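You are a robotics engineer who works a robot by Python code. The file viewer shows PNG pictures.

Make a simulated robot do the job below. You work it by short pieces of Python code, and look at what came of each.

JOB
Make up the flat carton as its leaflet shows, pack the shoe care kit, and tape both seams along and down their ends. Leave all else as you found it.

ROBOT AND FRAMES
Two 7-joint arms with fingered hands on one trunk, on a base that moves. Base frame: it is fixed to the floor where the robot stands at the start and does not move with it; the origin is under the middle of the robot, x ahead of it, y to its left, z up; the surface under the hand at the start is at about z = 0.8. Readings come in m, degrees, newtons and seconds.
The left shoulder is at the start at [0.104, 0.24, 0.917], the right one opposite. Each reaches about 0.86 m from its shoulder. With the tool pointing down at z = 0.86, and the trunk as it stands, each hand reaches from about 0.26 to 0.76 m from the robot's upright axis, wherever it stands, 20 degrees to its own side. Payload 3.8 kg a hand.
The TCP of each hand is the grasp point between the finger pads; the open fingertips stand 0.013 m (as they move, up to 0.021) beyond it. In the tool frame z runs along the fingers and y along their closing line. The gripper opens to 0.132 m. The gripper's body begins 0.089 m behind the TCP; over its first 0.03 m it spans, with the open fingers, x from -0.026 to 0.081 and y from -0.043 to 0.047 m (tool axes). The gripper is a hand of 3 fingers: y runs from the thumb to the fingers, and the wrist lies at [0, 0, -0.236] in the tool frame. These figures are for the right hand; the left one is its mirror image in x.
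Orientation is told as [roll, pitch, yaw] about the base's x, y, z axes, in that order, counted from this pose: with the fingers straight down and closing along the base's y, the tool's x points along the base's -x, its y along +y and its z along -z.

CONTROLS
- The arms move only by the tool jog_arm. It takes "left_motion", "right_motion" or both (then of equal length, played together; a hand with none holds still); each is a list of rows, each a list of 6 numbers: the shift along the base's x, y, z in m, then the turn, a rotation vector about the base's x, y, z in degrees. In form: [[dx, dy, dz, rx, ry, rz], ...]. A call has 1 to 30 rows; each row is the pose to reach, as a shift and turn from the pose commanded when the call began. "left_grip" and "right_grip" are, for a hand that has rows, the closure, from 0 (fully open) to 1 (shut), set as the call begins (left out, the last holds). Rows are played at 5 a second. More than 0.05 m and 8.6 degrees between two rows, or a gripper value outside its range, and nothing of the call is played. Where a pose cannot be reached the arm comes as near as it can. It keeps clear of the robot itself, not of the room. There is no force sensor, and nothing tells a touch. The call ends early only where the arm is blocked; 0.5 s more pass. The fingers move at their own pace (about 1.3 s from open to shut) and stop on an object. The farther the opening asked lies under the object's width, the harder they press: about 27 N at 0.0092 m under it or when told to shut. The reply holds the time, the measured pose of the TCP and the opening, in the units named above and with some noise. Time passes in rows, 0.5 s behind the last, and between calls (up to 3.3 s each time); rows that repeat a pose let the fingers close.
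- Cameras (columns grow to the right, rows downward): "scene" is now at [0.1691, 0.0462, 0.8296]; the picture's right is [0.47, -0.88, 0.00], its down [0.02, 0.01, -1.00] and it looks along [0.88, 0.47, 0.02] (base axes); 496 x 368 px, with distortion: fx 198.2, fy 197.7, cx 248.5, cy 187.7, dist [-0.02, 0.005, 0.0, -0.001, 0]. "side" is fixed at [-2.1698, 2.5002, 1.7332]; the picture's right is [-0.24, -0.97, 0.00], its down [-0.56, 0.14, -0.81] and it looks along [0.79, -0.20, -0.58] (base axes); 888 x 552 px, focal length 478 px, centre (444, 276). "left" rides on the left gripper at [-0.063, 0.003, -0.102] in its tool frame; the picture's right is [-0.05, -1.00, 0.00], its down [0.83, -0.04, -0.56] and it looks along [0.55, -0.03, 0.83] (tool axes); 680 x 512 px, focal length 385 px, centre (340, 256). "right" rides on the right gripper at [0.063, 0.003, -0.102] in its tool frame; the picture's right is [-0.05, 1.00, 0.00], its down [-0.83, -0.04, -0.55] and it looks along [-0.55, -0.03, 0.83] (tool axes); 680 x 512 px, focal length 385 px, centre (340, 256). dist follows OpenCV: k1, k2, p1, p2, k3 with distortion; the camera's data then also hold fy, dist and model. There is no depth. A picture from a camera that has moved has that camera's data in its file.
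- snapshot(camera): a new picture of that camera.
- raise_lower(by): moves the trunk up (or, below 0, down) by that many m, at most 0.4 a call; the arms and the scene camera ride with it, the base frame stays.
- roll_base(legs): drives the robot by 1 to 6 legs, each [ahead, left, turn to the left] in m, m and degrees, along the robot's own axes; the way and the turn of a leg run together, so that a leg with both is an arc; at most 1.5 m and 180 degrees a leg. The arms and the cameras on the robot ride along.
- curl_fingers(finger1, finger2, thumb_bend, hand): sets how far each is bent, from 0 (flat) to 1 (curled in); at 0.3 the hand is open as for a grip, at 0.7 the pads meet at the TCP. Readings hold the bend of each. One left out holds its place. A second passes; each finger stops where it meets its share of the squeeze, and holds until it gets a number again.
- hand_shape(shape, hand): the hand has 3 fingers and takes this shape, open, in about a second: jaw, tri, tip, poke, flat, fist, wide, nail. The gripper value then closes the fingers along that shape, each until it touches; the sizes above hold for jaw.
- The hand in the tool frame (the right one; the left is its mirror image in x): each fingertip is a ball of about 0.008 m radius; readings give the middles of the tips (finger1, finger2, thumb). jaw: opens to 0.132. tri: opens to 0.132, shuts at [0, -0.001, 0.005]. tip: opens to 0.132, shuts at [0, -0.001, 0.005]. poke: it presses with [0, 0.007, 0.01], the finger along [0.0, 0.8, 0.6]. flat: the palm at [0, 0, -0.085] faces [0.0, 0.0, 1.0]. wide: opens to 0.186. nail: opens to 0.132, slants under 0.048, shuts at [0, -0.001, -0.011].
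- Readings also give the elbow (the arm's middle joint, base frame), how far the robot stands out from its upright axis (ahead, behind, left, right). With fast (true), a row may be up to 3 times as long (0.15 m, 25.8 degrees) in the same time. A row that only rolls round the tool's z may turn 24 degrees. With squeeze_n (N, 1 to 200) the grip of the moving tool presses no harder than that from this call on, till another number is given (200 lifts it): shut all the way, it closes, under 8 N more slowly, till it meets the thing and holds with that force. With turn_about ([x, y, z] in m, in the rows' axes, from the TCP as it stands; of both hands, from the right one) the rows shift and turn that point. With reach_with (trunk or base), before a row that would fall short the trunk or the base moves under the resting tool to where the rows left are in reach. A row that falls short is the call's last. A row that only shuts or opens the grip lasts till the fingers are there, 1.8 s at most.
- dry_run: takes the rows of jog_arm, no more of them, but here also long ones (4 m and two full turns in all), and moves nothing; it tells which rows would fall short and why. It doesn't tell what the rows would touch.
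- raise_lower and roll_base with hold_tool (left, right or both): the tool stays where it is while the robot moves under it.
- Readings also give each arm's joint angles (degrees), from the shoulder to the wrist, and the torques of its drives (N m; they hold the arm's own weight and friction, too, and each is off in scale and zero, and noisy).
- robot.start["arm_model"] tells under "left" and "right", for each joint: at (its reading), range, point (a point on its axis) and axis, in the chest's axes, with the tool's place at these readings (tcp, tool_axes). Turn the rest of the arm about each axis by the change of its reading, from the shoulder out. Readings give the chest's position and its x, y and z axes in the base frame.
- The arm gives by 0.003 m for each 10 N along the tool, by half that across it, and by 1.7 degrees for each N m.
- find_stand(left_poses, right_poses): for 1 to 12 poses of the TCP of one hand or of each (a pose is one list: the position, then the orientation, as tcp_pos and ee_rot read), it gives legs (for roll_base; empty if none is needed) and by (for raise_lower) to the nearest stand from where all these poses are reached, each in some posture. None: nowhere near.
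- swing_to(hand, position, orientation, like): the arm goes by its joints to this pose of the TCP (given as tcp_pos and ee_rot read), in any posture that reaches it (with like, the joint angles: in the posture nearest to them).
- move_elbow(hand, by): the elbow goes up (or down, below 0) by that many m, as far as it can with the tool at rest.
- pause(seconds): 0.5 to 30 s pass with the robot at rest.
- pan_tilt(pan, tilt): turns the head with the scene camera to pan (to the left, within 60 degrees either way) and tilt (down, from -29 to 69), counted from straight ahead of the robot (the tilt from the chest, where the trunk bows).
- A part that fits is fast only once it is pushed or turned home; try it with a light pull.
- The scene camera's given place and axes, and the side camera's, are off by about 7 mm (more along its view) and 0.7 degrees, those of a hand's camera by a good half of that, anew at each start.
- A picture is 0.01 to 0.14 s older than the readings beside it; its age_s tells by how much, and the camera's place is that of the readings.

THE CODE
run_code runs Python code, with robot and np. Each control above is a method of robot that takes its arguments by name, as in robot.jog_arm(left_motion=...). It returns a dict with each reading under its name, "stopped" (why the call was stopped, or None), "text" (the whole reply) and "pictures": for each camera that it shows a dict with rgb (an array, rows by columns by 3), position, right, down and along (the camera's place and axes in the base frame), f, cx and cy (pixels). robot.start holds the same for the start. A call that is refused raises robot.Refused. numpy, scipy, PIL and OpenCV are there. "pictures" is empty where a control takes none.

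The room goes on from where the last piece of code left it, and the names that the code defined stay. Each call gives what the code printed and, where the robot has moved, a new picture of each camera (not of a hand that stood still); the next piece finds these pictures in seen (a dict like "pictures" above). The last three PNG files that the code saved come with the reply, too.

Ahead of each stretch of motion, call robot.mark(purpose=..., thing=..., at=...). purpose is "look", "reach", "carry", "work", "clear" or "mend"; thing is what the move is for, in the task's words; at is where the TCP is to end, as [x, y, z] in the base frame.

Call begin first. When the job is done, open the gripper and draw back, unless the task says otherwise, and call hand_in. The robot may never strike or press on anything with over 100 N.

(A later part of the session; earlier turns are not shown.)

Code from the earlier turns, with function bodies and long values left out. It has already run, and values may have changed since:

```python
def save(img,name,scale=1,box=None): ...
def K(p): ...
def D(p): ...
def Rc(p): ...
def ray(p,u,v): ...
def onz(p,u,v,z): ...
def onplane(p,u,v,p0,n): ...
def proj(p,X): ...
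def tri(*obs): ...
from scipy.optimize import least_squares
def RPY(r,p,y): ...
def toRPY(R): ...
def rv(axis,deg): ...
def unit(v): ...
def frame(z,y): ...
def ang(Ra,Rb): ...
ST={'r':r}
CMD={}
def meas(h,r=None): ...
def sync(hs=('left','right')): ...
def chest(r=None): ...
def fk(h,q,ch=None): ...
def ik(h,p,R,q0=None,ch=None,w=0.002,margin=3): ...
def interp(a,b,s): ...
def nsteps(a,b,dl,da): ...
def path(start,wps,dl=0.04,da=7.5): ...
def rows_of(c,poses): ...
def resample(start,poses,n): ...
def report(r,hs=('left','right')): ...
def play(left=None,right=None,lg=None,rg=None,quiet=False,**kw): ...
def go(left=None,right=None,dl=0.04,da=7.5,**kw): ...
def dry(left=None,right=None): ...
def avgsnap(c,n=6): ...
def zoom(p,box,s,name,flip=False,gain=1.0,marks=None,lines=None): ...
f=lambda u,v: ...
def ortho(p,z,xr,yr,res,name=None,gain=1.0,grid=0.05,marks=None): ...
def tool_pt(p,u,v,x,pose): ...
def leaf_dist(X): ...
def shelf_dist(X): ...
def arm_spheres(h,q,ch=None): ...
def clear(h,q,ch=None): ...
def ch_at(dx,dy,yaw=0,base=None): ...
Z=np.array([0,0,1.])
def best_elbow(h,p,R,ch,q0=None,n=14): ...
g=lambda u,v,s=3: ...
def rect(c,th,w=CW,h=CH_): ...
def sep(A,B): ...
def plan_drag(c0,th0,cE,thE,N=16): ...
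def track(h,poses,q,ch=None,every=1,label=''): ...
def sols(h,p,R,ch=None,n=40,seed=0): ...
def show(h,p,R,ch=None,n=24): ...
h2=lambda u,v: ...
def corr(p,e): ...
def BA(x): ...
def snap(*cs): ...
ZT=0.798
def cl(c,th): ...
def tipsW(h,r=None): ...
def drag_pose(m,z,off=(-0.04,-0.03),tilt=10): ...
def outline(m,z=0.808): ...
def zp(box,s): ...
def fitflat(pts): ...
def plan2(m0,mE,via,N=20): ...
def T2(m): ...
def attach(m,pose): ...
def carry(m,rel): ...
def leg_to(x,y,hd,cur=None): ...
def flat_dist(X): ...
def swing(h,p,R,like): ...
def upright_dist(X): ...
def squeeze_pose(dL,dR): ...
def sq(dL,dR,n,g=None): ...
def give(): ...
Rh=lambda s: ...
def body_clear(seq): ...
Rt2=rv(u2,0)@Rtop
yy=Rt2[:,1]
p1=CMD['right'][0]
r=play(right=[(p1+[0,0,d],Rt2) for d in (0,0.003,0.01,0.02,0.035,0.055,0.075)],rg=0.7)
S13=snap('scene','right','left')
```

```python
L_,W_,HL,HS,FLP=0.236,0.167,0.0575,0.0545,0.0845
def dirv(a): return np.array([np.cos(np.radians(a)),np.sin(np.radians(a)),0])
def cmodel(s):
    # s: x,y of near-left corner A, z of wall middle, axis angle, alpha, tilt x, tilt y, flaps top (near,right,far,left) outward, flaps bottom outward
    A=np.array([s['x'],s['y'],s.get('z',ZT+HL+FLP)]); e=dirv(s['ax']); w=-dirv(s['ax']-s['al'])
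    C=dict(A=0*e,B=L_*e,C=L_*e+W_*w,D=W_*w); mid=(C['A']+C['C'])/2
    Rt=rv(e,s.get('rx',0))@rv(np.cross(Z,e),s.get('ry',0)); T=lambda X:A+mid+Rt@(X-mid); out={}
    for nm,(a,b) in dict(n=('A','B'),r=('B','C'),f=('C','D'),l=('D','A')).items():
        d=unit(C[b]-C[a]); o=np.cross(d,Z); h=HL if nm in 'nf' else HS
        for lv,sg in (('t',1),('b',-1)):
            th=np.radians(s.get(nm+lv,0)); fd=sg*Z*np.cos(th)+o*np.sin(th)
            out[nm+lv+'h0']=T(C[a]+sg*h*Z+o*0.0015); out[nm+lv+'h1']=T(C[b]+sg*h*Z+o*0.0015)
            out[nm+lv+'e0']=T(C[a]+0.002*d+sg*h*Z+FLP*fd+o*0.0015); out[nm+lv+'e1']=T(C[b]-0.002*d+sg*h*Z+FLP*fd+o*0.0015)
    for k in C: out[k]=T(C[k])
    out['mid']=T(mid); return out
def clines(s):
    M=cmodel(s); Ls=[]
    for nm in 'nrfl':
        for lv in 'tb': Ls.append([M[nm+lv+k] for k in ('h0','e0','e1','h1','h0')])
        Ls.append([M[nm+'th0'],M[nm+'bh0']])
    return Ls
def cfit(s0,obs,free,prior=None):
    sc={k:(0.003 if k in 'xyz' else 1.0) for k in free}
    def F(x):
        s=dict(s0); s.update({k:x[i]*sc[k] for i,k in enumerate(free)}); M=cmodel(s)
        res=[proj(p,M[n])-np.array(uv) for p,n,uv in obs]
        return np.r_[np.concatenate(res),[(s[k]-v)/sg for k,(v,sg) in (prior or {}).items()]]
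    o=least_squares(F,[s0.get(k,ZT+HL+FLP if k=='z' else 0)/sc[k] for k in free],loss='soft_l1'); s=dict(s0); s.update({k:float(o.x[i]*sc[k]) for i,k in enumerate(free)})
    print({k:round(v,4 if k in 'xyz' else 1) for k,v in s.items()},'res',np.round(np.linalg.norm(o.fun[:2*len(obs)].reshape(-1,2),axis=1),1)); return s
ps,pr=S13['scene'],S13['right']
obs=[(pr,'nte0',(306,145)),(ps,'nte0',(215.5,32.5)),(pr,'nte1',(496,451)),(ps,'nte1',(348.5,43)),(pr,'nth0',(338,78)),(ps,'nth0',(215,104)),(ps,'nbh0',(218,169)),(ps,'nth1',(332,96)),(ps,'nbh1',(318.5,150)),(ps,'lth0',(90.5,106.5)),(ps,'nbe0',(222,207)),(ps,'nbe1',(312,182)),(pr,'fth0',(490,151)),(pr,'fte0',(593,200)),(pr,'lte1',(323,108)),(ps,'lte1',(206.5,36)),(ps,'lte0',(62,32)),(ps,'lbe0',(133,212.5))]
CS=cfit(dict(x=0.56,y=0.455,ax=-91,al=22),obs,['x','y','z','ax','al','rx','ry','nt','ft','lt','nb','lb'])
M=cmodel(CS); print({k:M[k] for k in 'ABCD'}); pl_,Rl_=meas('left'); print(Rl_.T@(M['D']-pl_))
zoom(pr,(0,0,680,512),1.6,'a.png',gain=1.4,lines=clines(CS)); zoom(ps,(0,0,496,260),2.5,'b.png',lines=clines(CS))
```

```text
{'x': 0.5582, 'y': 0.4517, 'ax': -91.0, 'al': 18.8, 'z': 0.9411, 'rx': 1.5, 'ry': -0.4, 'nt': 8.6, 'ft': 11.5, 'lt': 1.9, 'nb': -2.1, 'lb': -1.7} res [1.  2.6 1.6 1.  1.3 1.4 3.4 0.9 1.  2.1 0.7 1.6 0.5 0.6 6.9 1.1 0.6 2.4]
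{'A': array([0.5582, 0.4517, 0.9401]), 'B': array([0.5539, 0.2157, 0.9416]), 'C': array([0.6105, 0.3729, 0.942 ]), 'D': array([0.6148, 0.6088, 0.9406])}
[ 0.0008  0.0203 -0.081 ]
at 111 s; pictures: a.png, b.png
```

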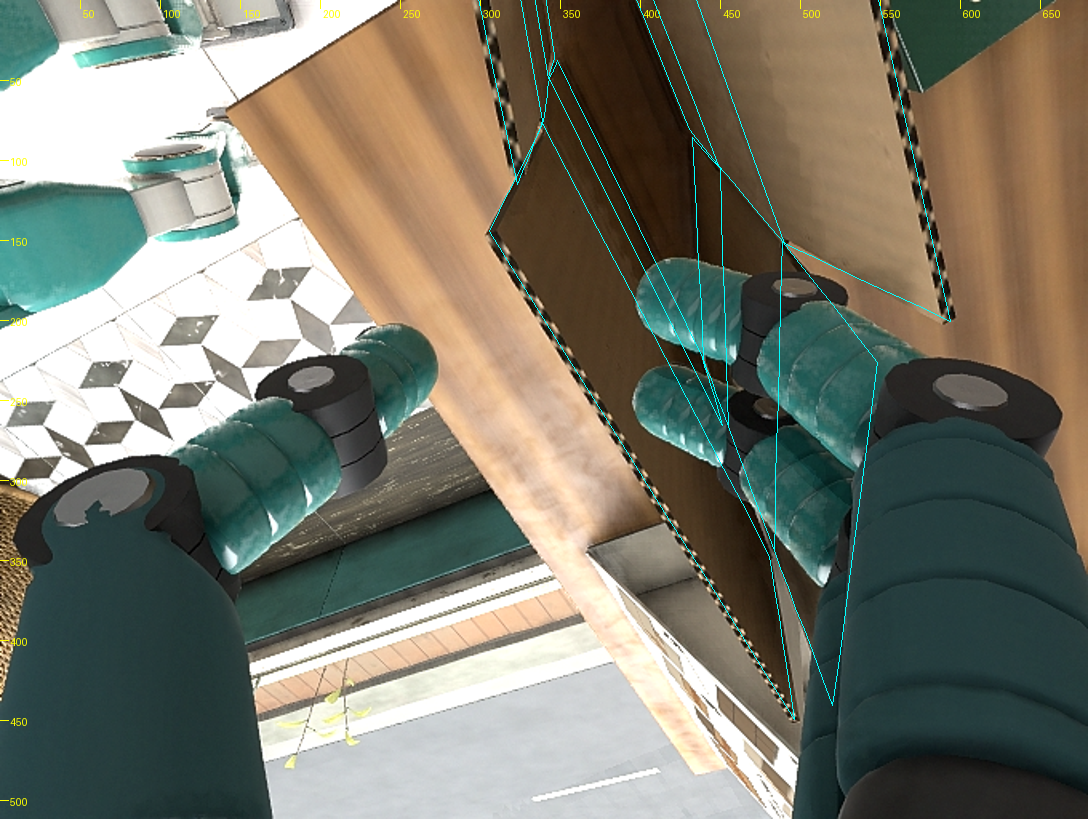

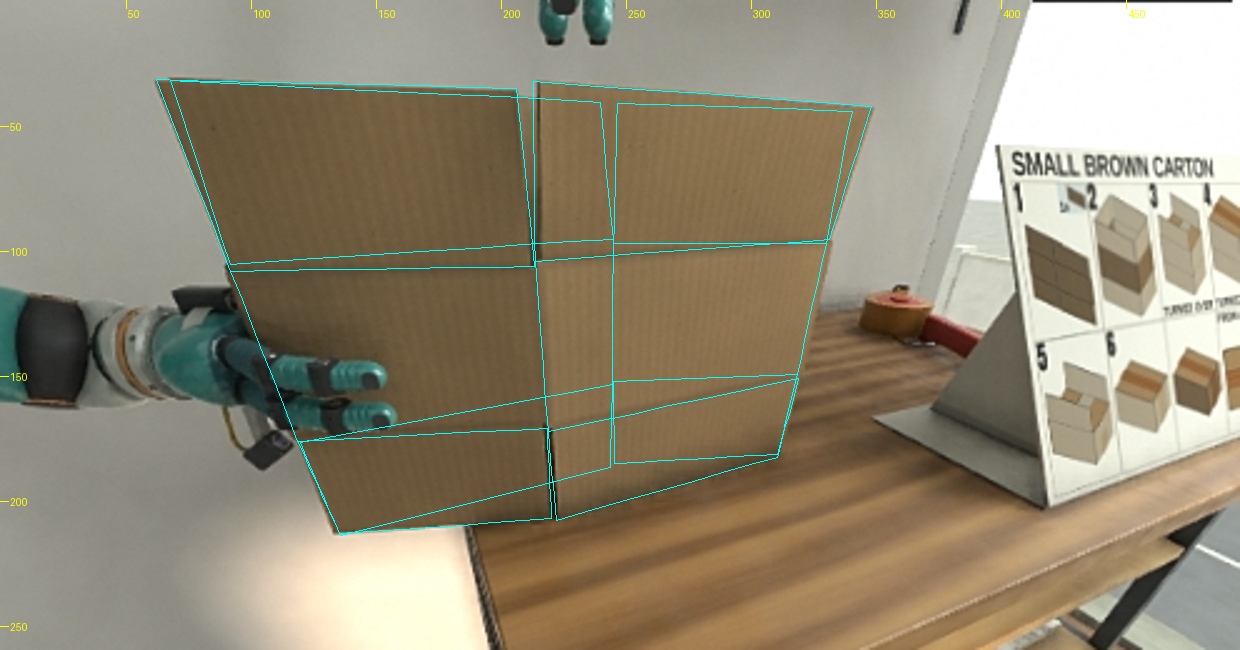

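```python
SQ=0.10
def right_pinch(s,dz=0.0):
    e=dirv(s['ax']); far=np.cross(Z,e); Q=np.array([s['x'],s['y'],0])+SQ*e-0.0015*far; zt=unit(-Z+0.09*far)
    return np.r_[Q[:2],1.0025]-zt*dz,frame(zt,far)
def left_cup(s,back=0.0,z=0.968):
    Dp=np.array([s['x'],s['y'],0])-W_*dirv(s['ax']-s['al']); b=dirv(s['ax']-s['al']/2); h=np.radians(s['al']/2)
    zD=max(-0.086,0.005-(0.074-0.011/np.cos(h))/np.tan(h))
    return np.r_[(Dp-b*(zD+back))[:2],z],frame(b,-np.cross(Z,b))
def mix(a,b,t): return {k:a[k]+(b[k]-a[k])*t for k in ('x','y','ax','al')}
CE=dict(x=0.425,y=0.44,ax=-70,al=113)
print(dry(left=[left_cup(mix(CS,CE,t)) for t in np.linspace(0,1,8)],right=[right_pinch(CS,0.11)]+[right_pinch(mix(CS,CE,t)) for t in np.linspace(0,1,7)]))
robot.mark(purpose='reach',thing='flat carton',at=[float(x) for x in right_pinch(CS)[0]])
lb=(CMD['left'][0]-0.006*CMD['left'][1][:,2],CMD['left'][1])
go(left=[lb,left_cup(CS,0.006)],right=[right_pinch(CS,0.11)],lg=0.0,rg=0.74,dl=0.025,da=6)
S14=snap('scene','right'); pr=S14['right']; zoom(pr,(0,0,680,512),1.6,'a.png',gain=1.4,lines=clines(CS))
```

```text
every row is in reach
left fingertips at the last pose, as now bent (base frame): [[0.516, 0.443, 0.956], [0.516, 0.442, 0.98], [0.626, 0.362, 0.968]]
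right fingertips at the last pose, as now bent (base frame): [[0.48, 0.366, 1.001], [0.489, 0.344, 1.001], [0.431, 0.336, 0.997]]
left tcp [0.6006 0.5304 0.968 ] rpy [-9.4, 89.9, 70.2] err mm [0.3 0.3 0. ] deg 0.1 w 0.1321 
   q [62.9, 63.2, -78.8, 83.2, 20.0, 47.9, -39.0] elb [0.4879, 0.9758, 1.1111] tq [18.26, 5.29, 9.11, 1.31, 0.33, 0.59, 0.11]
right tcp [0.5449 0.3511 1.1123] rpy [5.1, 0.3, -91.0] err mm [-0.1 -0.8  0.2] deg 0.3 w 0.0344 
   q [105.7, 38.2, -65.1, 67.9, 94.8, -100.1, 30.0] elb [0.2616, 0.2347, 1.2658] tq [16.55, 5.66, 6.07, -0.26, -0.05, 0.01, 0.05]
t 114.4 stopped None {} chest [0.0607, 0.6475, 1.1793] base [0.0685, 0.6418, -24.4]
at 114 s; pictures: scene, right, left, side, a.png
```

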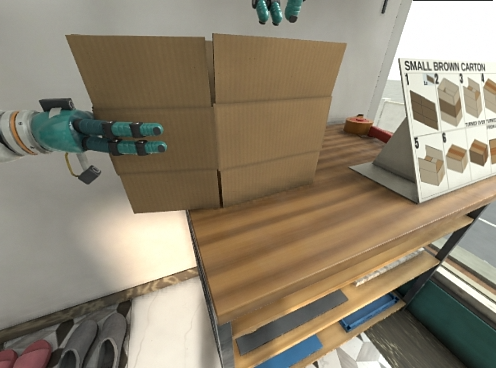

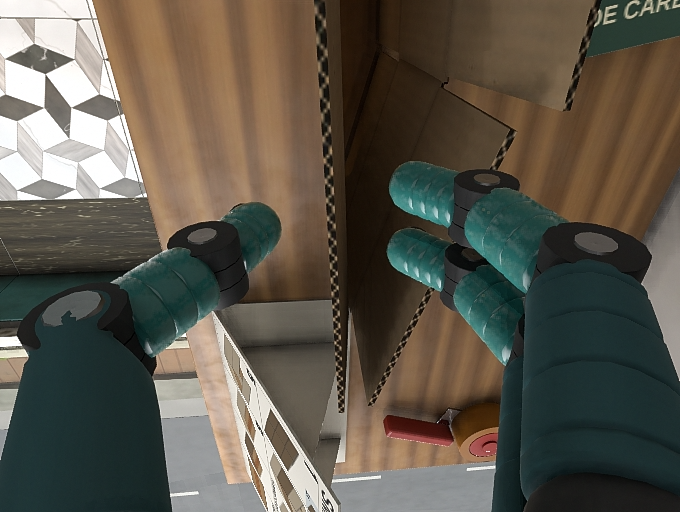

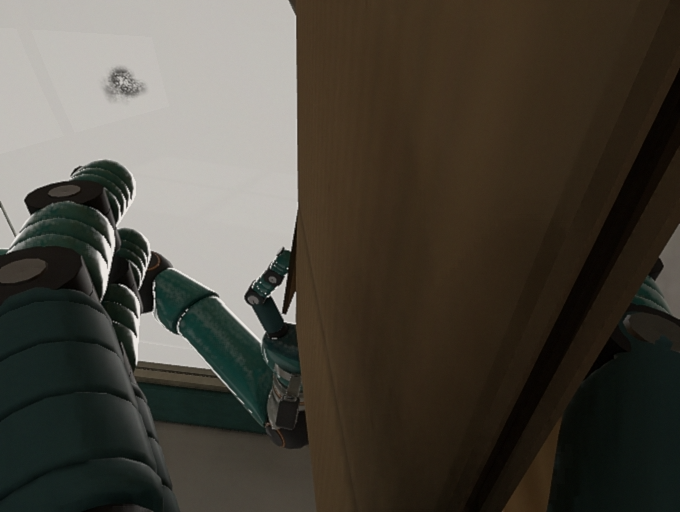

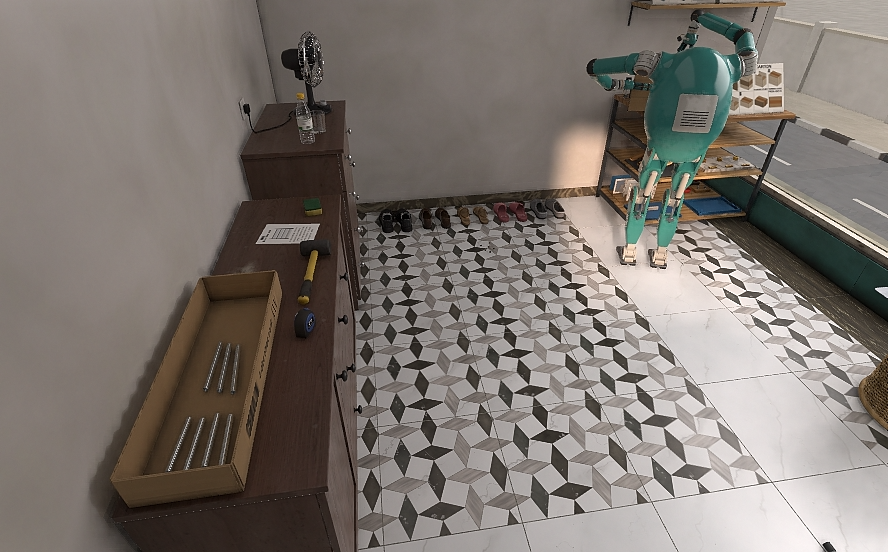

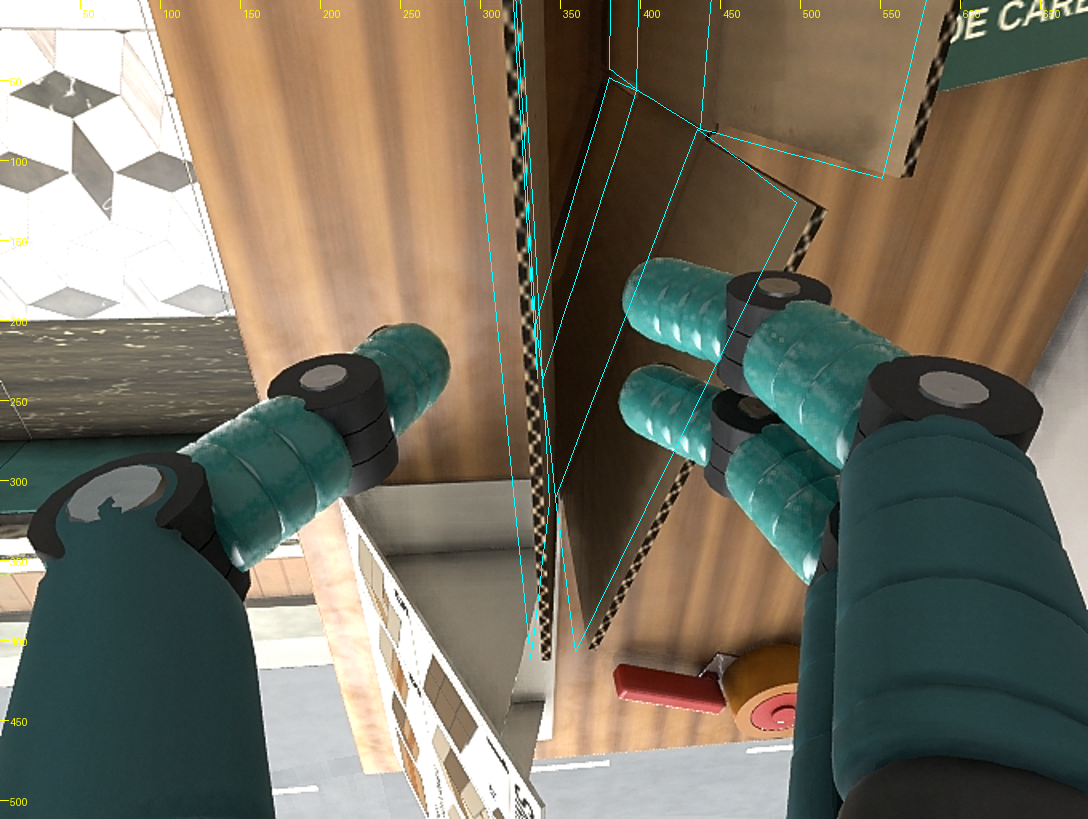

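```python
go(right=[right_pinch(CS,0.06),right_pinch(CS,0.0)],rg=0.85,dl=0.018)
print(ST['r']['right_fingertips'])
r=play(right=[CMD['right']],rg=1.0); print(r['right_fingertips'])
S14=snap('scene','right'); zoom(S14['scene'],(0,0,496,260),2.5,'b.png',lines=clines(CS))
```

```text
right tcp [0.5551 0.3519 1.0035] rpy [5.1, 0.1, -90.9] err mm [0.2 0.2 1. ] deg 0.2 w 0.0199 
   q [96.9, 36.7, -69.5, 71.8, 89.5, -90.1, 31.7] elb [0.2648, 0.2241, 1.2143] tq [15.97, 5.78, 6.71, -0.55, -0.07, 0.12, -0.02]
t 116.4 stopped None {} chest [0.0614, 0.6474, 1.1786] base [0.0685, 0.6418, -24.4]
[[0.012, 0.0175, 0.0055], [-0.0116, 0.0174, 0.0056], [0.0002, -0.0188, 0.0043]]
right tcp [0.5553 0.3517 1.0037] rpy [5.2, 0.2, -91.0] err mm [ 0.4 -0.   1.2] deg 0.2 w 0.0008 
   q [96.9, 36.7, -69.5, 71.8, 89.5, -90.1, 31.8] elb [0.2648, 0.2241, 1.2143] tq [17.29, 5.3, 6.74, -0.56, 0.02, 0.05, -0.02]
t 118.5 stopped None {} chest [0.0615, 0.6473, 1.1786] base [0.0685, 0.6418, -24.4]
[[0.0119, 0.0079, 0.0042], [-0.0114, 0.0064, 0.0046], [0.0001, -0.0067, 0.0035]]
at 119 s; pictures: scene, right, left, side, b.png
```

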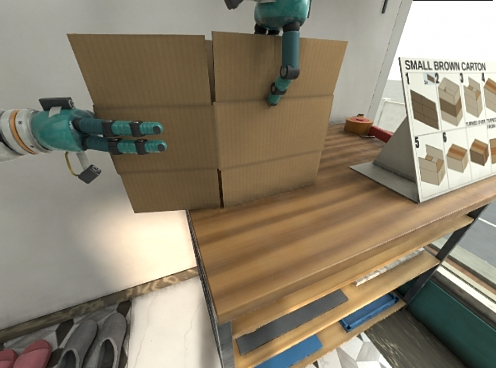

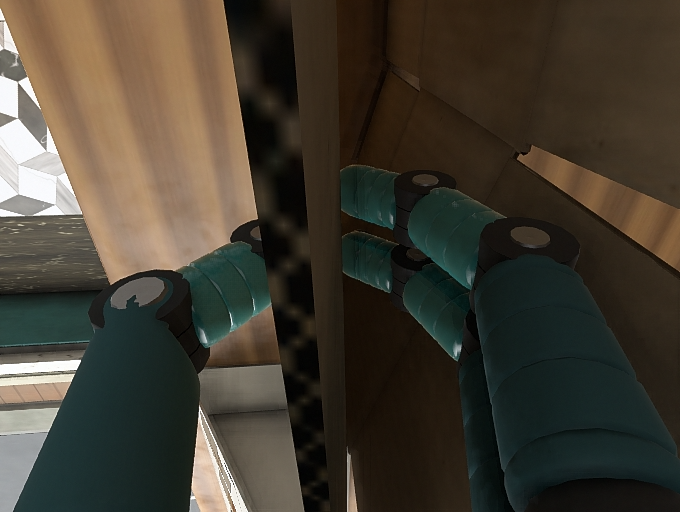

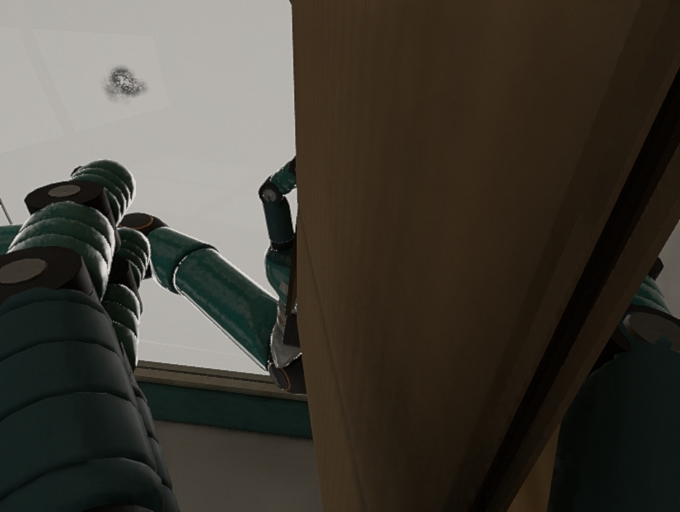

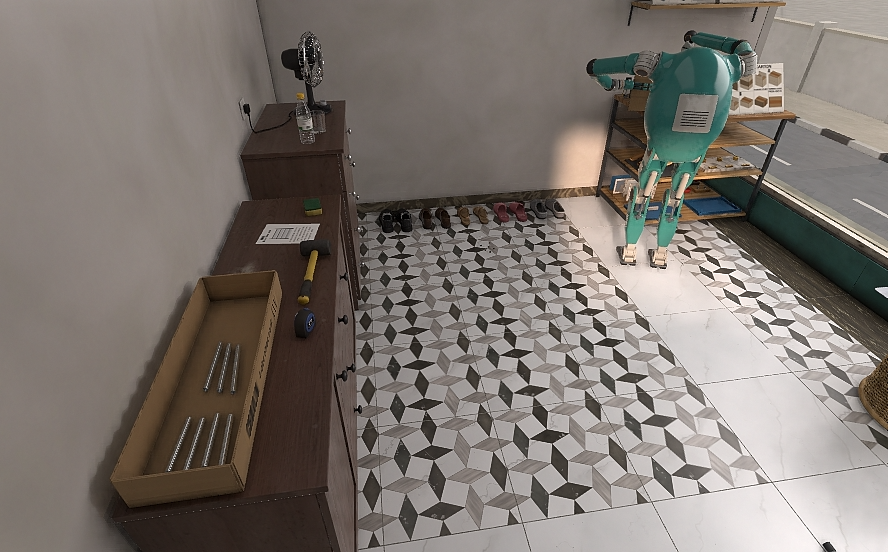

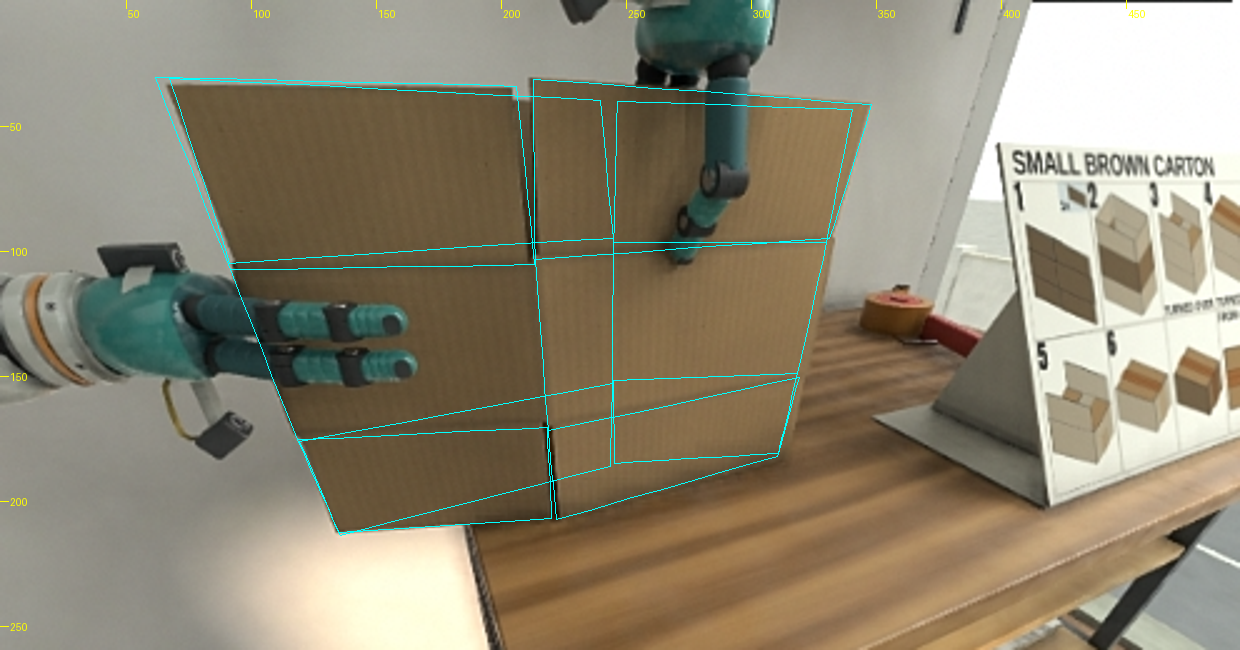

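```python
ts=np.linspace(0,0.5,13)[1:]
def up(pose,dz): return pose[0]+[0,0,dz],pose[1]
sL=[left_cup(CS)]+[left_cup(mix(CS,CE,t)) for t in ts]; sR=[CMD['right']]+[up(right_pinch(mix(CS,CE,t)),0.002) for t in ts]
robot.mark(purpose='work',thing='flat carton',at=[float(x) for x in sR[-1][0]])
r=play(left=sL,right=sR); print(r['right_fingertips'],r['left_fingertips'])
S14=snap('scene','right'); zoom(S14['scene'],(0,0,496,368),2.5,'b.png',lines=clines(mix(CS,CE,0.5)))
```

```text
left tcp [0.5988 0.4613 0.9682] rpy [73.1, 89.8, 139.3] err mm [2.3 1.9 0.2] deg 0.4 w 0.1315 
   q [72.6, 46.6, -84.8, 59.9, 13.9, 63.8, -29.7] elb [0.5093, 0.8717, 1.099] tq [23.86, 1.98, 8.56, 1.99, 0.53, 0.27, 0.08]
right tcp [0.5063 0.3434 1.0063] rpy [5.1, -0.5, -80.6] err mm [-0.3 -3.6  1.8] deg 0.5 w 0.0003 
   q [93.8, 45.2, -67.7, 87.0, 90.3, -90.6, 27.7] elb [0.2313, 0.1874, 1.2156] tq [16.1, 2.29, 7.72, 0.41, 0.65, 1.16, -0.08]
t 121.6 stopped None {} chest [0.0609, 0.6478, 1.1792] base [0.0685, 0.6419, -24.4]
[[0.0117, 0.0064, 0.0051], [-0.0119, 0.0065, 0.005], [0.0001, -0.0067, 0.0035]] [[-0.0118, 0.0741, 0.0046], [0.0126, 0.0737, 0.0053], [-0.0005, -0.0751, 0.0051]]
at 122 s; pictures: scene, right, left, side, b.png
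```

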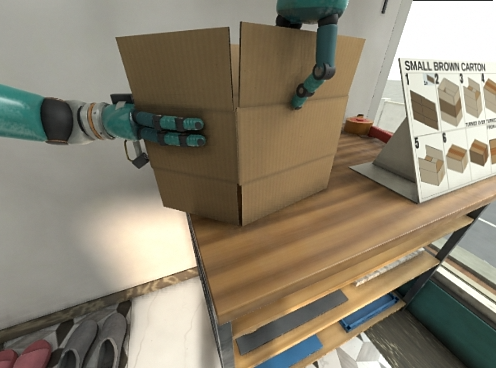

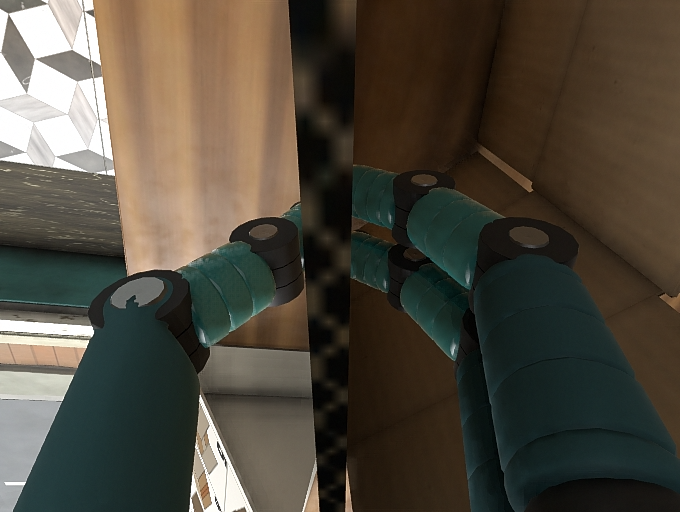

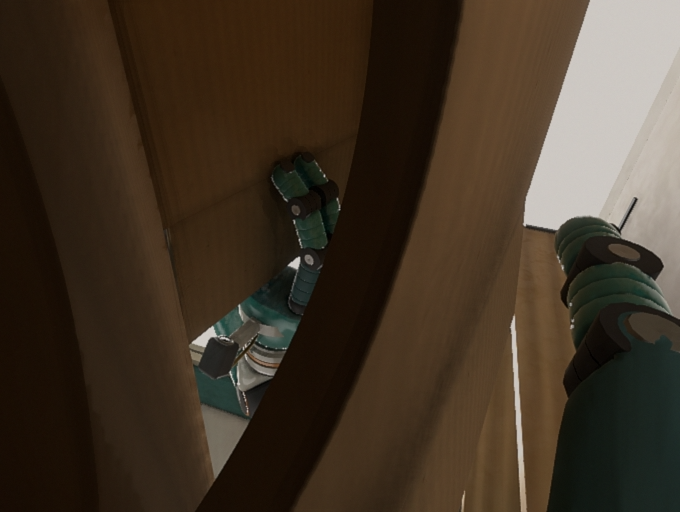

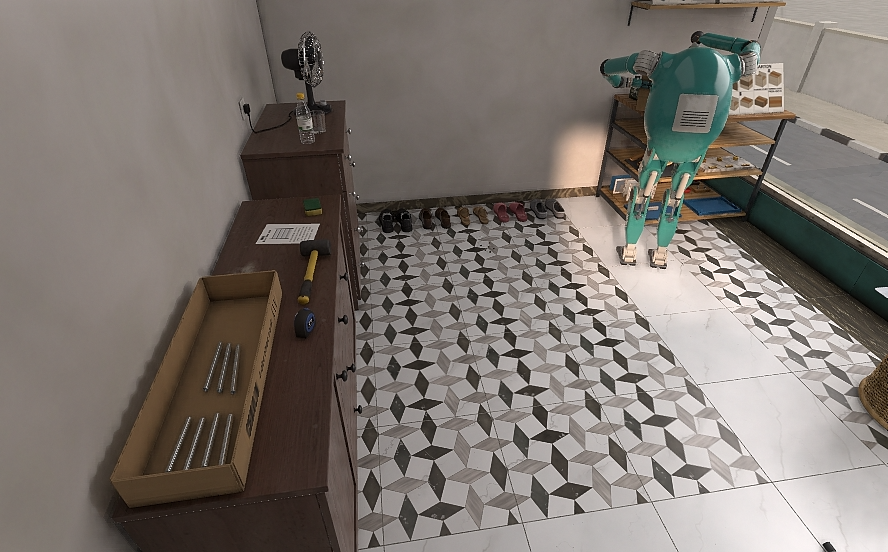

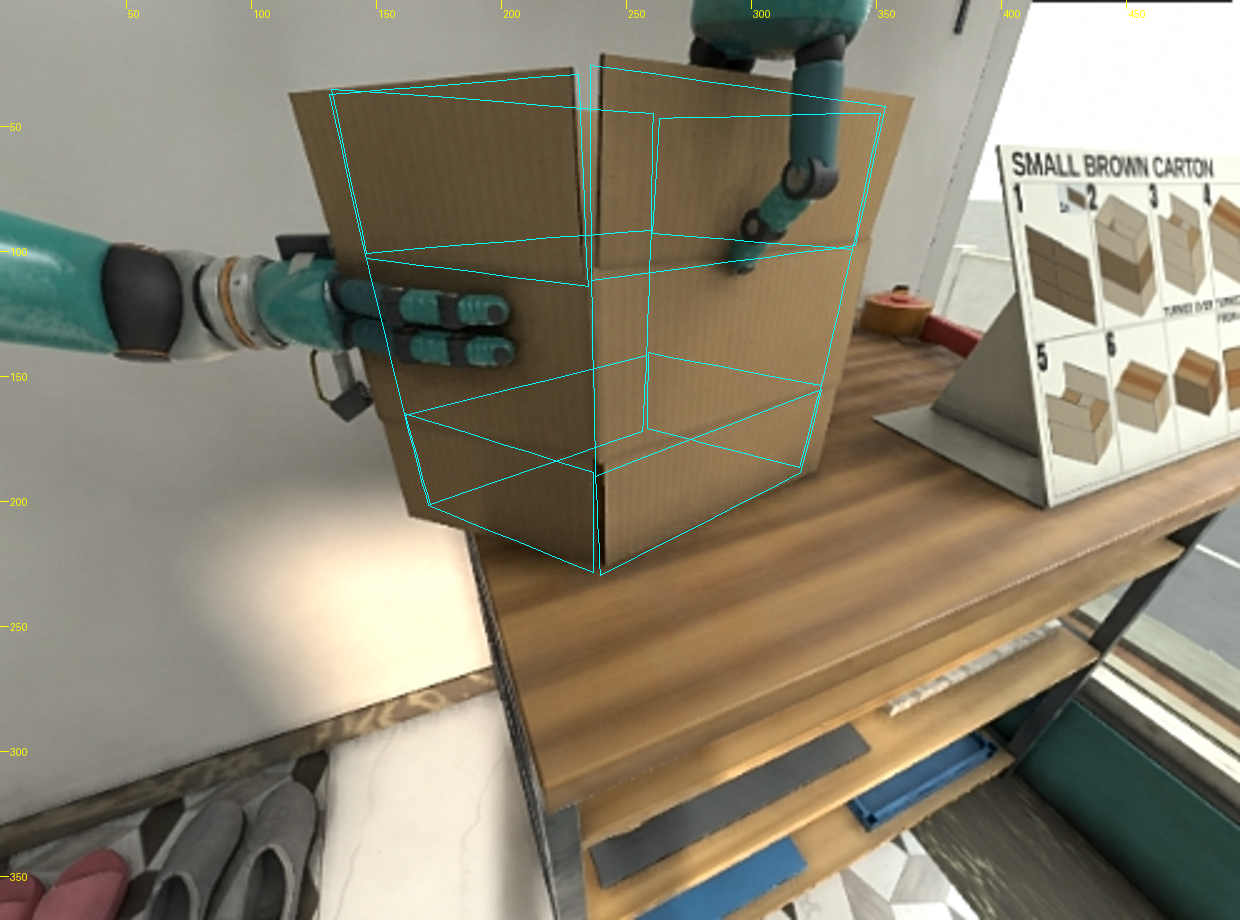

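```python
import inspect
P=snap('scene','side','left','right')
print(type(P), P.keys() if isinstance(P,dict) else len(P))
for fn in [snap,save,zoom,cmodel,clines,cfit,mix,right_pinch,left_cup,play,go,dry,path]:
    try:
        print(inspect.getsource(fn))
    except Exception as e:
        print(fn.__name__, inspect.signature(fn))
print(CS,CE)
print(ST['r']['text'])
```

```text
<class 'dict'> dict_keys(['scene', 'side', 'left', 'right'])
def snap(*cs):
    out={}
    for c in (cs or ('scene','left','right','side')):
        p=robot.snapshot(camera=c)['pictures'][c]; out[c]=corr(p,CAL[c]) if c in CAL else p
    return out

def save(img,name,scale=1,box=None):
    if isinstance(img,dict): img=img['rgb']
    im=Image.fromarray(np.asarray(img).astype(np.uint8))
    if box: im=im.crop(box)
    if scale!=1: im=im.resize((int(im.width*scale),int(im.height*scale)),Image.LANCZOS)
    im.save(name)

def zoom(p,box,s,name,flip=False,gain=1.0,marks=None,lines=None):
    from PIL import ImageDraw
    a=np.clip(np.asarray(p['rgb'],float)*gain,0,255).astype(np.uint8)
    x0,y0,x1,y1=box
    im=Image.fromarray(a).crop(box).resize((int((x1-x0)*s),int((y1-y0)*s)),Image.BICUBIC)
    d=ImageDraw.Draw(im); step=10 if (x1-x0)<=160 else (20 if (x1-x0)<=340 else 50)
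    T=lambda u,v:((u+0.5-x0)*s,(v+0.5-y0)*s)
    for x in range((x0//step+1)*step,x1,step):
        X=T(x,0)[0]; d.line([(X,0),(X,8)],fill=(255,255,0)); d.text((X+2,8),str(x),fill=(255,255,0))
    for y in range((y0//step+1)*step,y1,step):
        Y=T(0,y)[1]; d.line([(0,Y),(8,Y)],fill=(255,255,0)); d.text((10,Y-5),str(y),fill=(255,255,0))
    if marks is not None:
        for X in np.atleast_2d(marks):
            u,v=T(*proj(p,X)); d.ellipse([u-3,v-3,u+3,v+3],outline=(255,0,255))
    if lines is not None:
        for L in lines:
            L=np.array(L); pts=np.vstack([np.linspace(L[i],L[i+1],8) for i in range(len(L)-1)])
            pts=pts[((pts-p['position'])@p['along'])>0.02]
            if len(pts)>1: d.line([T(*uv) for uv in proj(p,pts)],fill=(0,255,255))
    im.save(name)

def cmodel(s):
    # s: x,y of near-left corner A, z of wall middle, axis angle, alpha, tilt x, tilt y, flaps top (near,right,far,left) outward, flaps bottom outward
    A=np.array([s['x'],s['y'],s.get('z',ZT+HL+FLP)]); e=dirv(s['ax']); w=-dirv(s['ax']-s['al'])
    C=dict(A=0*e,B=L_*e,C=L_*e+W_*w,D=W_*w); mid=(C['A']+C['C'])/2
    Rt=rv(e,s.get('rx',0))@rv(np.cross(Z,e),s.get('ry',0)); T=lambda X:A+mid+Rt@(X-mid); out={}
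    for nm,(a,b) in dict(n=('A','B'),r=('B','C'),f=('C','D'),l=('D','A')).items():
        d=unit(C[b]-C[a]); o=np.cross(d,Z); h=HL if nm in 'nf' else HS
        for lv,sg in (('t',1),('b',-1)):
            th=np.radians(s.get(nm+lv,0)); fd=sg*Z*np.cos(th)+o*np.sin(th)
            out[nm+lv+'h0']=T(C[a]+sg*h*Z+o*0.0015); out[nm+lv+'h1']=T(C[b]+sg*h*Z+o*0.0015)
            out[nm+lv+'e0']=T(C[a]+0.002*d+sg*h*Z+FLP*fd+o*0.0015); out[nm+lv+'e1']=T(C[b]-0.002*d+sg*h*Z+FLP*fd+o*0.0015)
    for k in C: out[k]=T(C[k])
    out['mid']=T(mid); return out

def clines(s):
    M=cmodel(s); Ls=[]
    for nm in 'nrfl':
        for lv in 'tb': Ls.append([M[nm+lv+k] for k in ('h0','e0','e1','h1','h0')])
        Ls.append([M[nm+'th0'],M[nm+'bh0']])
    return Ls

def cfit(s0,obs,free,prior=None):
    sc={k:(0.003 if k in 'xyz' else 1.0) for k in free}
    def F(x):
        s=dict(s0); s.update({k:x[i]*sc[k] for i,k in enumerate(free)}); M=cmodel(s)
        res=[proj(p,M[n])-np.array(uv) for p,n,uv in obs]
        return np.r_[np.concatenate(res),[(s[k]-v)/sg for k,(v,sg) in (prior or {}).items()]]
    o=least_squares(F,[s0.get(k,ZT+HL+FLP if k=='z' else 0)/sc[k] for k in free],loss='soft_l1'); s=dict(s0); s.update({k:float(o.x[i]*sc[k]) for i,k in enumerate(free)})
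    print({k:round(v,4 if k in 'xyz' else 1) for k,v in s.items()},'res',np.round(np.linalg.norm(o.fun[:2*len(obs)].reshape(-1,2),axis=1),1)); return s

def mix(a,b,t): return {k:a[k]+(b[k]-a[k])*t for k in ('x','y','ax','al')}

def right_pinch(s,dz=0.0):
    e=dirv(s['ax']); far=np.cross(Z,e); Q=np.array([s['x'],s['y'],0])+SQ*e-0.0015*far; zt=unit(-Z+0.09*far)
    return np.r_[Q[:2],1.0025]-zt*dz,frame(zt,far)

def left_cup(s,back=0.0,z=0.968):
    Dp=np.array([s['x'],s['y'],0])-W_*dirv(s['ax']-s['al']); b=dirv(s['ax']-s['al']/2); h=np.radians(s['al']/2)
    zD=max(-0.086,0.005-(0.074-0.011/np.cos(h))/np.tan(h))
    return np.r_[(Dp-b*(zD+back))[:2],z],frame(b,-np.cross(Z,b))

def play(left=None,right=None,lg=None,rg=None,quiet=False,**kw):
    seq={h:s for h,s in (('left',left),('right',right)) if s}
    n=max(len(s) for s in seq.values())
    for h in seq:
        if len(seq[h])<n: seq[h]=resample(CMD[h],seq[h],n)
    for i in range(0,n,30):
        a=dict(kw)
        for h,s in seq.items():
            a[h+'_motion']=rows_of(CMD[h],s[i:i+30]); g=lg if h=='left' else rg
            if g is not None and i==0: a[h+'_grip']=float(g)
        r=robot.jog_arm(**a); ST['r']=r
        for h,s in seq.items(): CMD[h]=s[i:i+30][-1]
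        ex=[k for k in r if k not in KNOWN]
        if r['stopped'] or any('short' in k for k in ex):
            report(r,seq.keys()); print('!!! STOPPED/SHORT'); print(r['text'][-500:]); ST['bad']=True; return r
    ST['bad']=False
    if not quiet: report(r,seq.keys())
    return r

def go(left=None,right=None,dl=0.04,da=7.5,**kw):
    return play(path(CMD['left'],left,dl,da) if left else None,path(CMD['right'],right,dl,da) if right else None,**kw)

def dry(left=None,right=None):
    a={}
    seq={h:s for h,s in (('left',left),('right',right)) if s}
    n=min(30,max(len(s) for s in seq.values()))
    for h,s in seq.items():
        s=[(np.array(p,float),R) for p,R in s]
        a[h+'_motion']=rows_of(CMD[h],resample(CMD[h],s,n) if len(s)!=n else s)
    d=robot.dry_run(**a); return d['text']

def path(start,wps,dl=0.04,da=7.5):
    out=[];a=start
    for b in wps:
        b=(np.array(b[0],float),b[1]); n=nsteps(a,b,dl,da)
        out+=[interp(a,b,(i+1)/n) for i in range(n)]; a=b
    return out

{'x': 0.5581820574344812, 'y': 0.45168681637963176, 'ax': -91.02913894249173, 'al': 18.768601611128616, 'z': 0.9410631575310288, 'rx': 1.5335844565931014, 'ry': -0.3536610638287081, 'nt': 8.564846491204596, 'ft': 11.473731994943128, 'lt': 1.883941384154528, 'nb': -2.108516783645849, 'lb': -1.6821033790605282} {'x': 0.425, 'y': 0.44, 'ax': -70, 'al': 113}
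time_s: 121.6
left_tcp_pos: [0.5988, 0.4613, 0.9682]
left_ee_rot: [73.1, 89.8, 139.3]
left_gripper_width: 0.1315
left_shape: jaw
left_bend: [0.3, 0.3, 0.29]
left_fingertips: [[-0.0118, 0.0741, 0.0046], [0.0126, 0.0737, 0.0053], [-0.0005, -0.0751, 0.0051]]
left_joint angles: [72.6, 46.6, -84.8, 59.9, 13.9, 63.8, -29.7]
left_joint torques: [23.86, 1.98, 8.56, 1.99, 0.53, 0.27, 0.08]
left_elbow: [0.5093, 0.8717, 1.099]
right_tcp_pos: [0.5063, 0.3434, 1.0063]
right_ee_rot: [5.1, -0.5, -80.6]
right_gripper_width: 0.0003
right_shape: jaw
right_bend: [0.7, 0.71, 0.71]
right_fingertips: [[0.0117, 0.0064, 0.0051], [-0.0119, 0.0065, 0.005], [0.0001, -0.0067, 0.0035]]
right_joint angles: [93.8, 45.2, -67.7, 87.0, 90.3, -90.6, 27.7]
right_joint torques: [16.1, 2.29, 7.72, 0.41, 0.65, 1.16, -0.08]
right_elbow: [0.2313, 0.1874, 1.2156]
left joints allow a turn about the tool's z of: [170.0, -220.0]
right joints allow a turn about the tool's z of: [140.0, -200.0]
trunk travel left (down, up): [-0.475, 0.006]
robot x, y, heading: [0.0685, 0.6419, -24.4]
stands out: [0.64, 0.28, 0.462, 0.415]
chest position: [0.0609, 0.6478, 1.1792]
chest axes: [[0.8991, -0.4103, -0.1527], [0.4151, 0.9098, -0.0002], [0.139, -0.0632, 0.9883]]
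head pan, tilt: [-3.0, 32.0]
at 122 s; pictures: none, as the robot has not moved
```

```python
s=dict(CS); s.update(mix(CS,CE,0.5))
zoom(P['scene'],(100,60,420,320),3,'a.png',lines=clines(s))
save(P['left'],'b.png'); save(P['right'],'c.png')
```

```text
at 122 s; pictures: a.png, b.png, c.png
```

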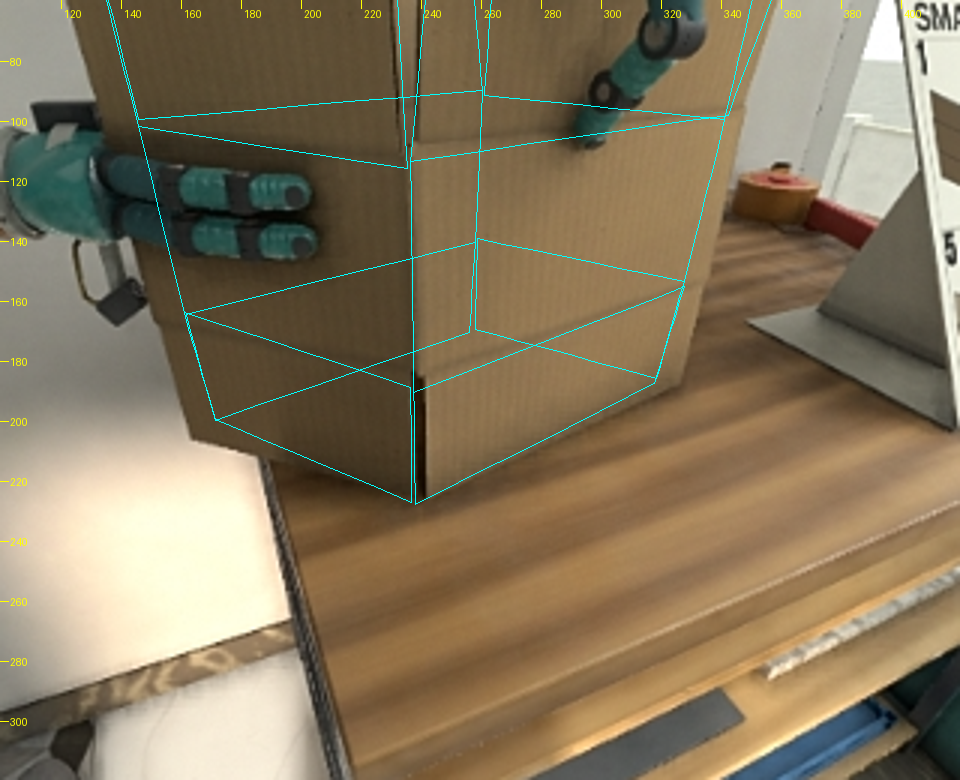

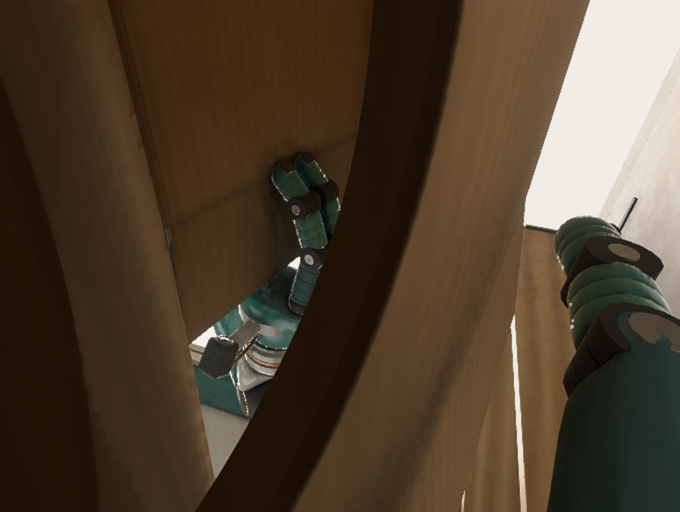

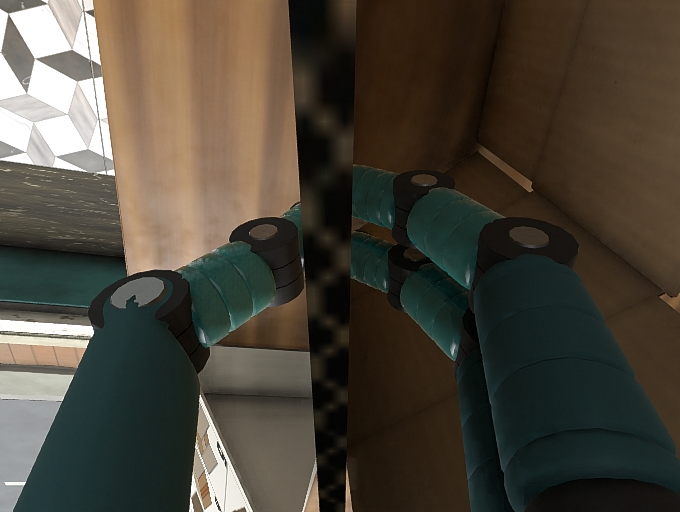

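```python
ps=P['scene']
def q(x,y): return (100+x/3-0.5,60+y/3-0.5)
obs=[(ps,'nbe0',q(425,497)),(ps,'nbe1',q(680,385)),(ps,'lbe1',q(410,502)),(ps,'lbe0',q(190,438)),(ps,'nbh0',q(420,372)),(ps,'nth0',q(414,142)),(ps,'nth1',q(745,103)),(ps,'nbh1',q(703,281)),(ps,'lbh0',q(160,325))]
s1=cfit(s,obs,['x','y','ax','al','rx','ry'],prior={'rx':(0,3),'ry':(0,3)})
zoom(ps,(100,20,420,280),3,'a.png',lines=clines(s1))
M=cmodel(s1); print({k:np.round(M[k],3) for k in 'ABCD'})
print(right_pinch(s1), left_cup(s1))
zoom(P['side'],(380,130,560,290),5,'b.png',lines=clines(s1))
```

```text
{'x': 0.5017, 'y': 0.439, 'ax': -84.6, 'al': 52.0, 'z': 0.9411, 'rx': -1.8, 'ry': 0.2, 'nt': 8.6, 'ft': 11.5, 'lt': 1.9, 'nb': -2.1, 'lb': -1.7} res [1.1 1.2 4.8 2.  1.1 0.6 2.7 1.9 0.9]
{'A': array([0.502, 0.439, 0.943]), 'B': array([0.524, 0.204, 0.942]), 'C': array([0.645, 0.319, 0.939]), 'D': array([0.623, 0.554, 0.94 ])}
(array([0.5096, 0.3393, 1.0025]), array([[-0.0943,  0.9915,  0.0892],
       [ 0.9955,  0.0939,  0.0085],
       [ 0.    ,  0.0896, -0.996 ]])) (array([0.5927, 0.4733, 0.968 ]), array([[ 0.    , -0.9362, -0.3515],
       [ 0.    ,  0.3515, -0.9362],
       [ 1.    ,  0.    ,  0.    ]]))
at 122 s; pictures: a.png, b.png
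```

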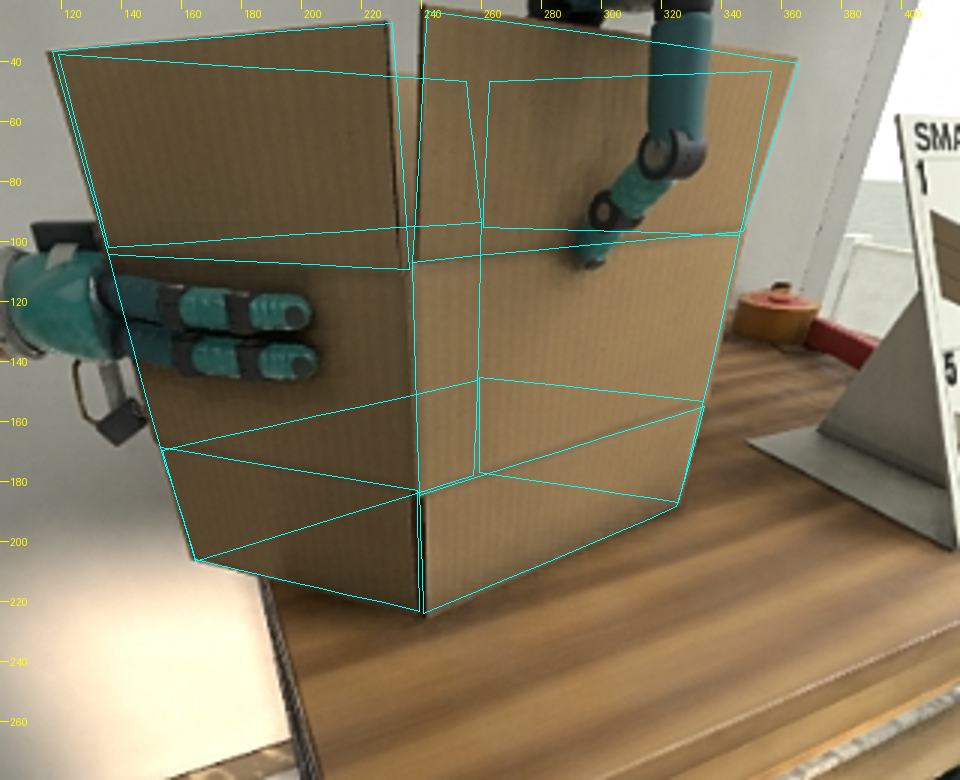

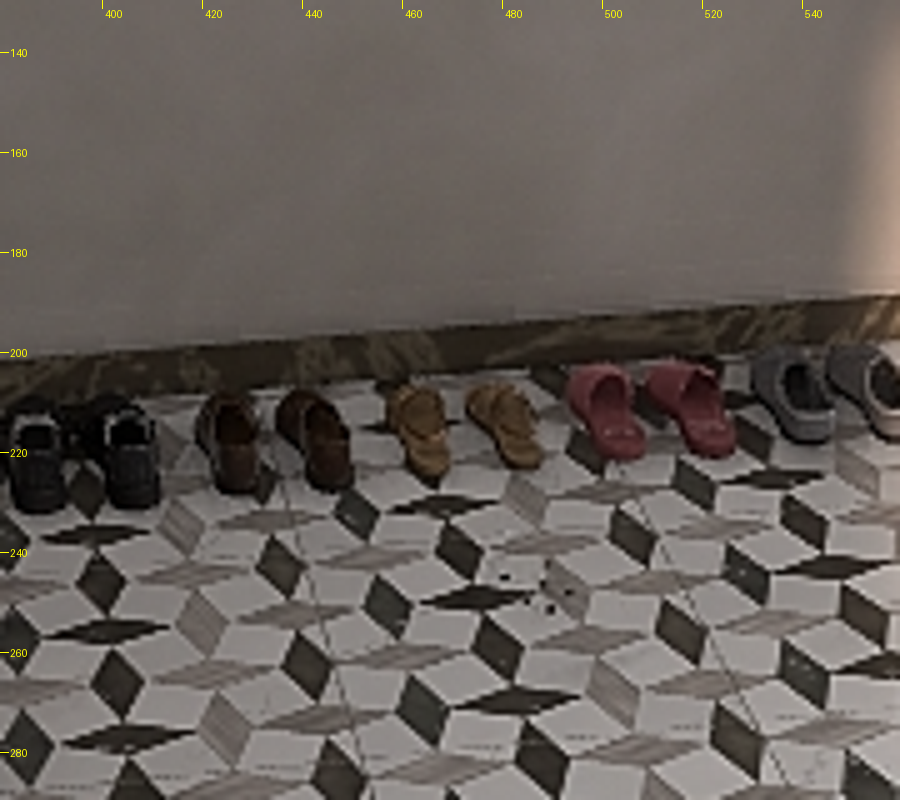

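```python
robot.mark(purpose='work',thing='flat carton: open it to a tube',at=[float(v) for v in left_cup(CE)[0]])
ts=np.linspace(0.5,1.0,15)[1:]
Ls=[left_cup(mix(CS,CE,t)) for t in ts]; Rs=[up(right_pinch(mix(CS,CE,t)),0.002) for t in ts]
print(dry(left=Ls,right=Rs))
r=play(left=Ls,right=Rs)
P=snap('scene','left','right')
s=dict(CS); s.update(CE); s.update(rx=0,ry=0)
zoom(P['scene'],(100,0,420,300),3,'a.png',lines=clines(s))
save(P['right'],'c.png')
```

```text
every row is in reach
left fingertips at the last pose, as now bent (base frame): [[0.511, 0.446, 0.956], [0.511, 0.446, 0.98], [0.631, 0.358, 0.968]]
right fingertips at the last pose, as now bent (base frame): [[0.461, 0.359, 1.001], [0.468, 0.336, 1.001], [0.452, 0.343, 1.002]]
left tcp [0.5706 0.4148 0.9675] rpy [-50.6, 89.3, 0.6] err mm [-2.9  8.3 -0.5] deg 2.4 w 0.1319 
   q [78.0, 25.6, -87.0, 26.7, 8.2, 88.6, -23.9] elb [0.491, 0.7532, 1.0825] tq [31.41, -1.37, 9.5, 1.4, 2.3, -2.25, 0.49]
right tcp [0.4577 0.3401 1.0076] rpy [4.7, -0.8, -71.0] err mm [-0.1 -5.4  3.1] deg 1.4 w 0.0003 
   q [91.1, 52.4, -65.6, 99.5, 91.7, -91.2, 23.0] elb [0.1997, 0.1584, 1.2137] tq [14.62, -3.74, 8.36, 3.57, 2.56, 2.94, -0.38]
t 124.9 stopped None {} chest [0.0609, 0.6476, 1.1792] base [0.0685, 0.6418, -24.4]
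at 125 s; pictures: scene, right, left, side, a.png, c.png
```

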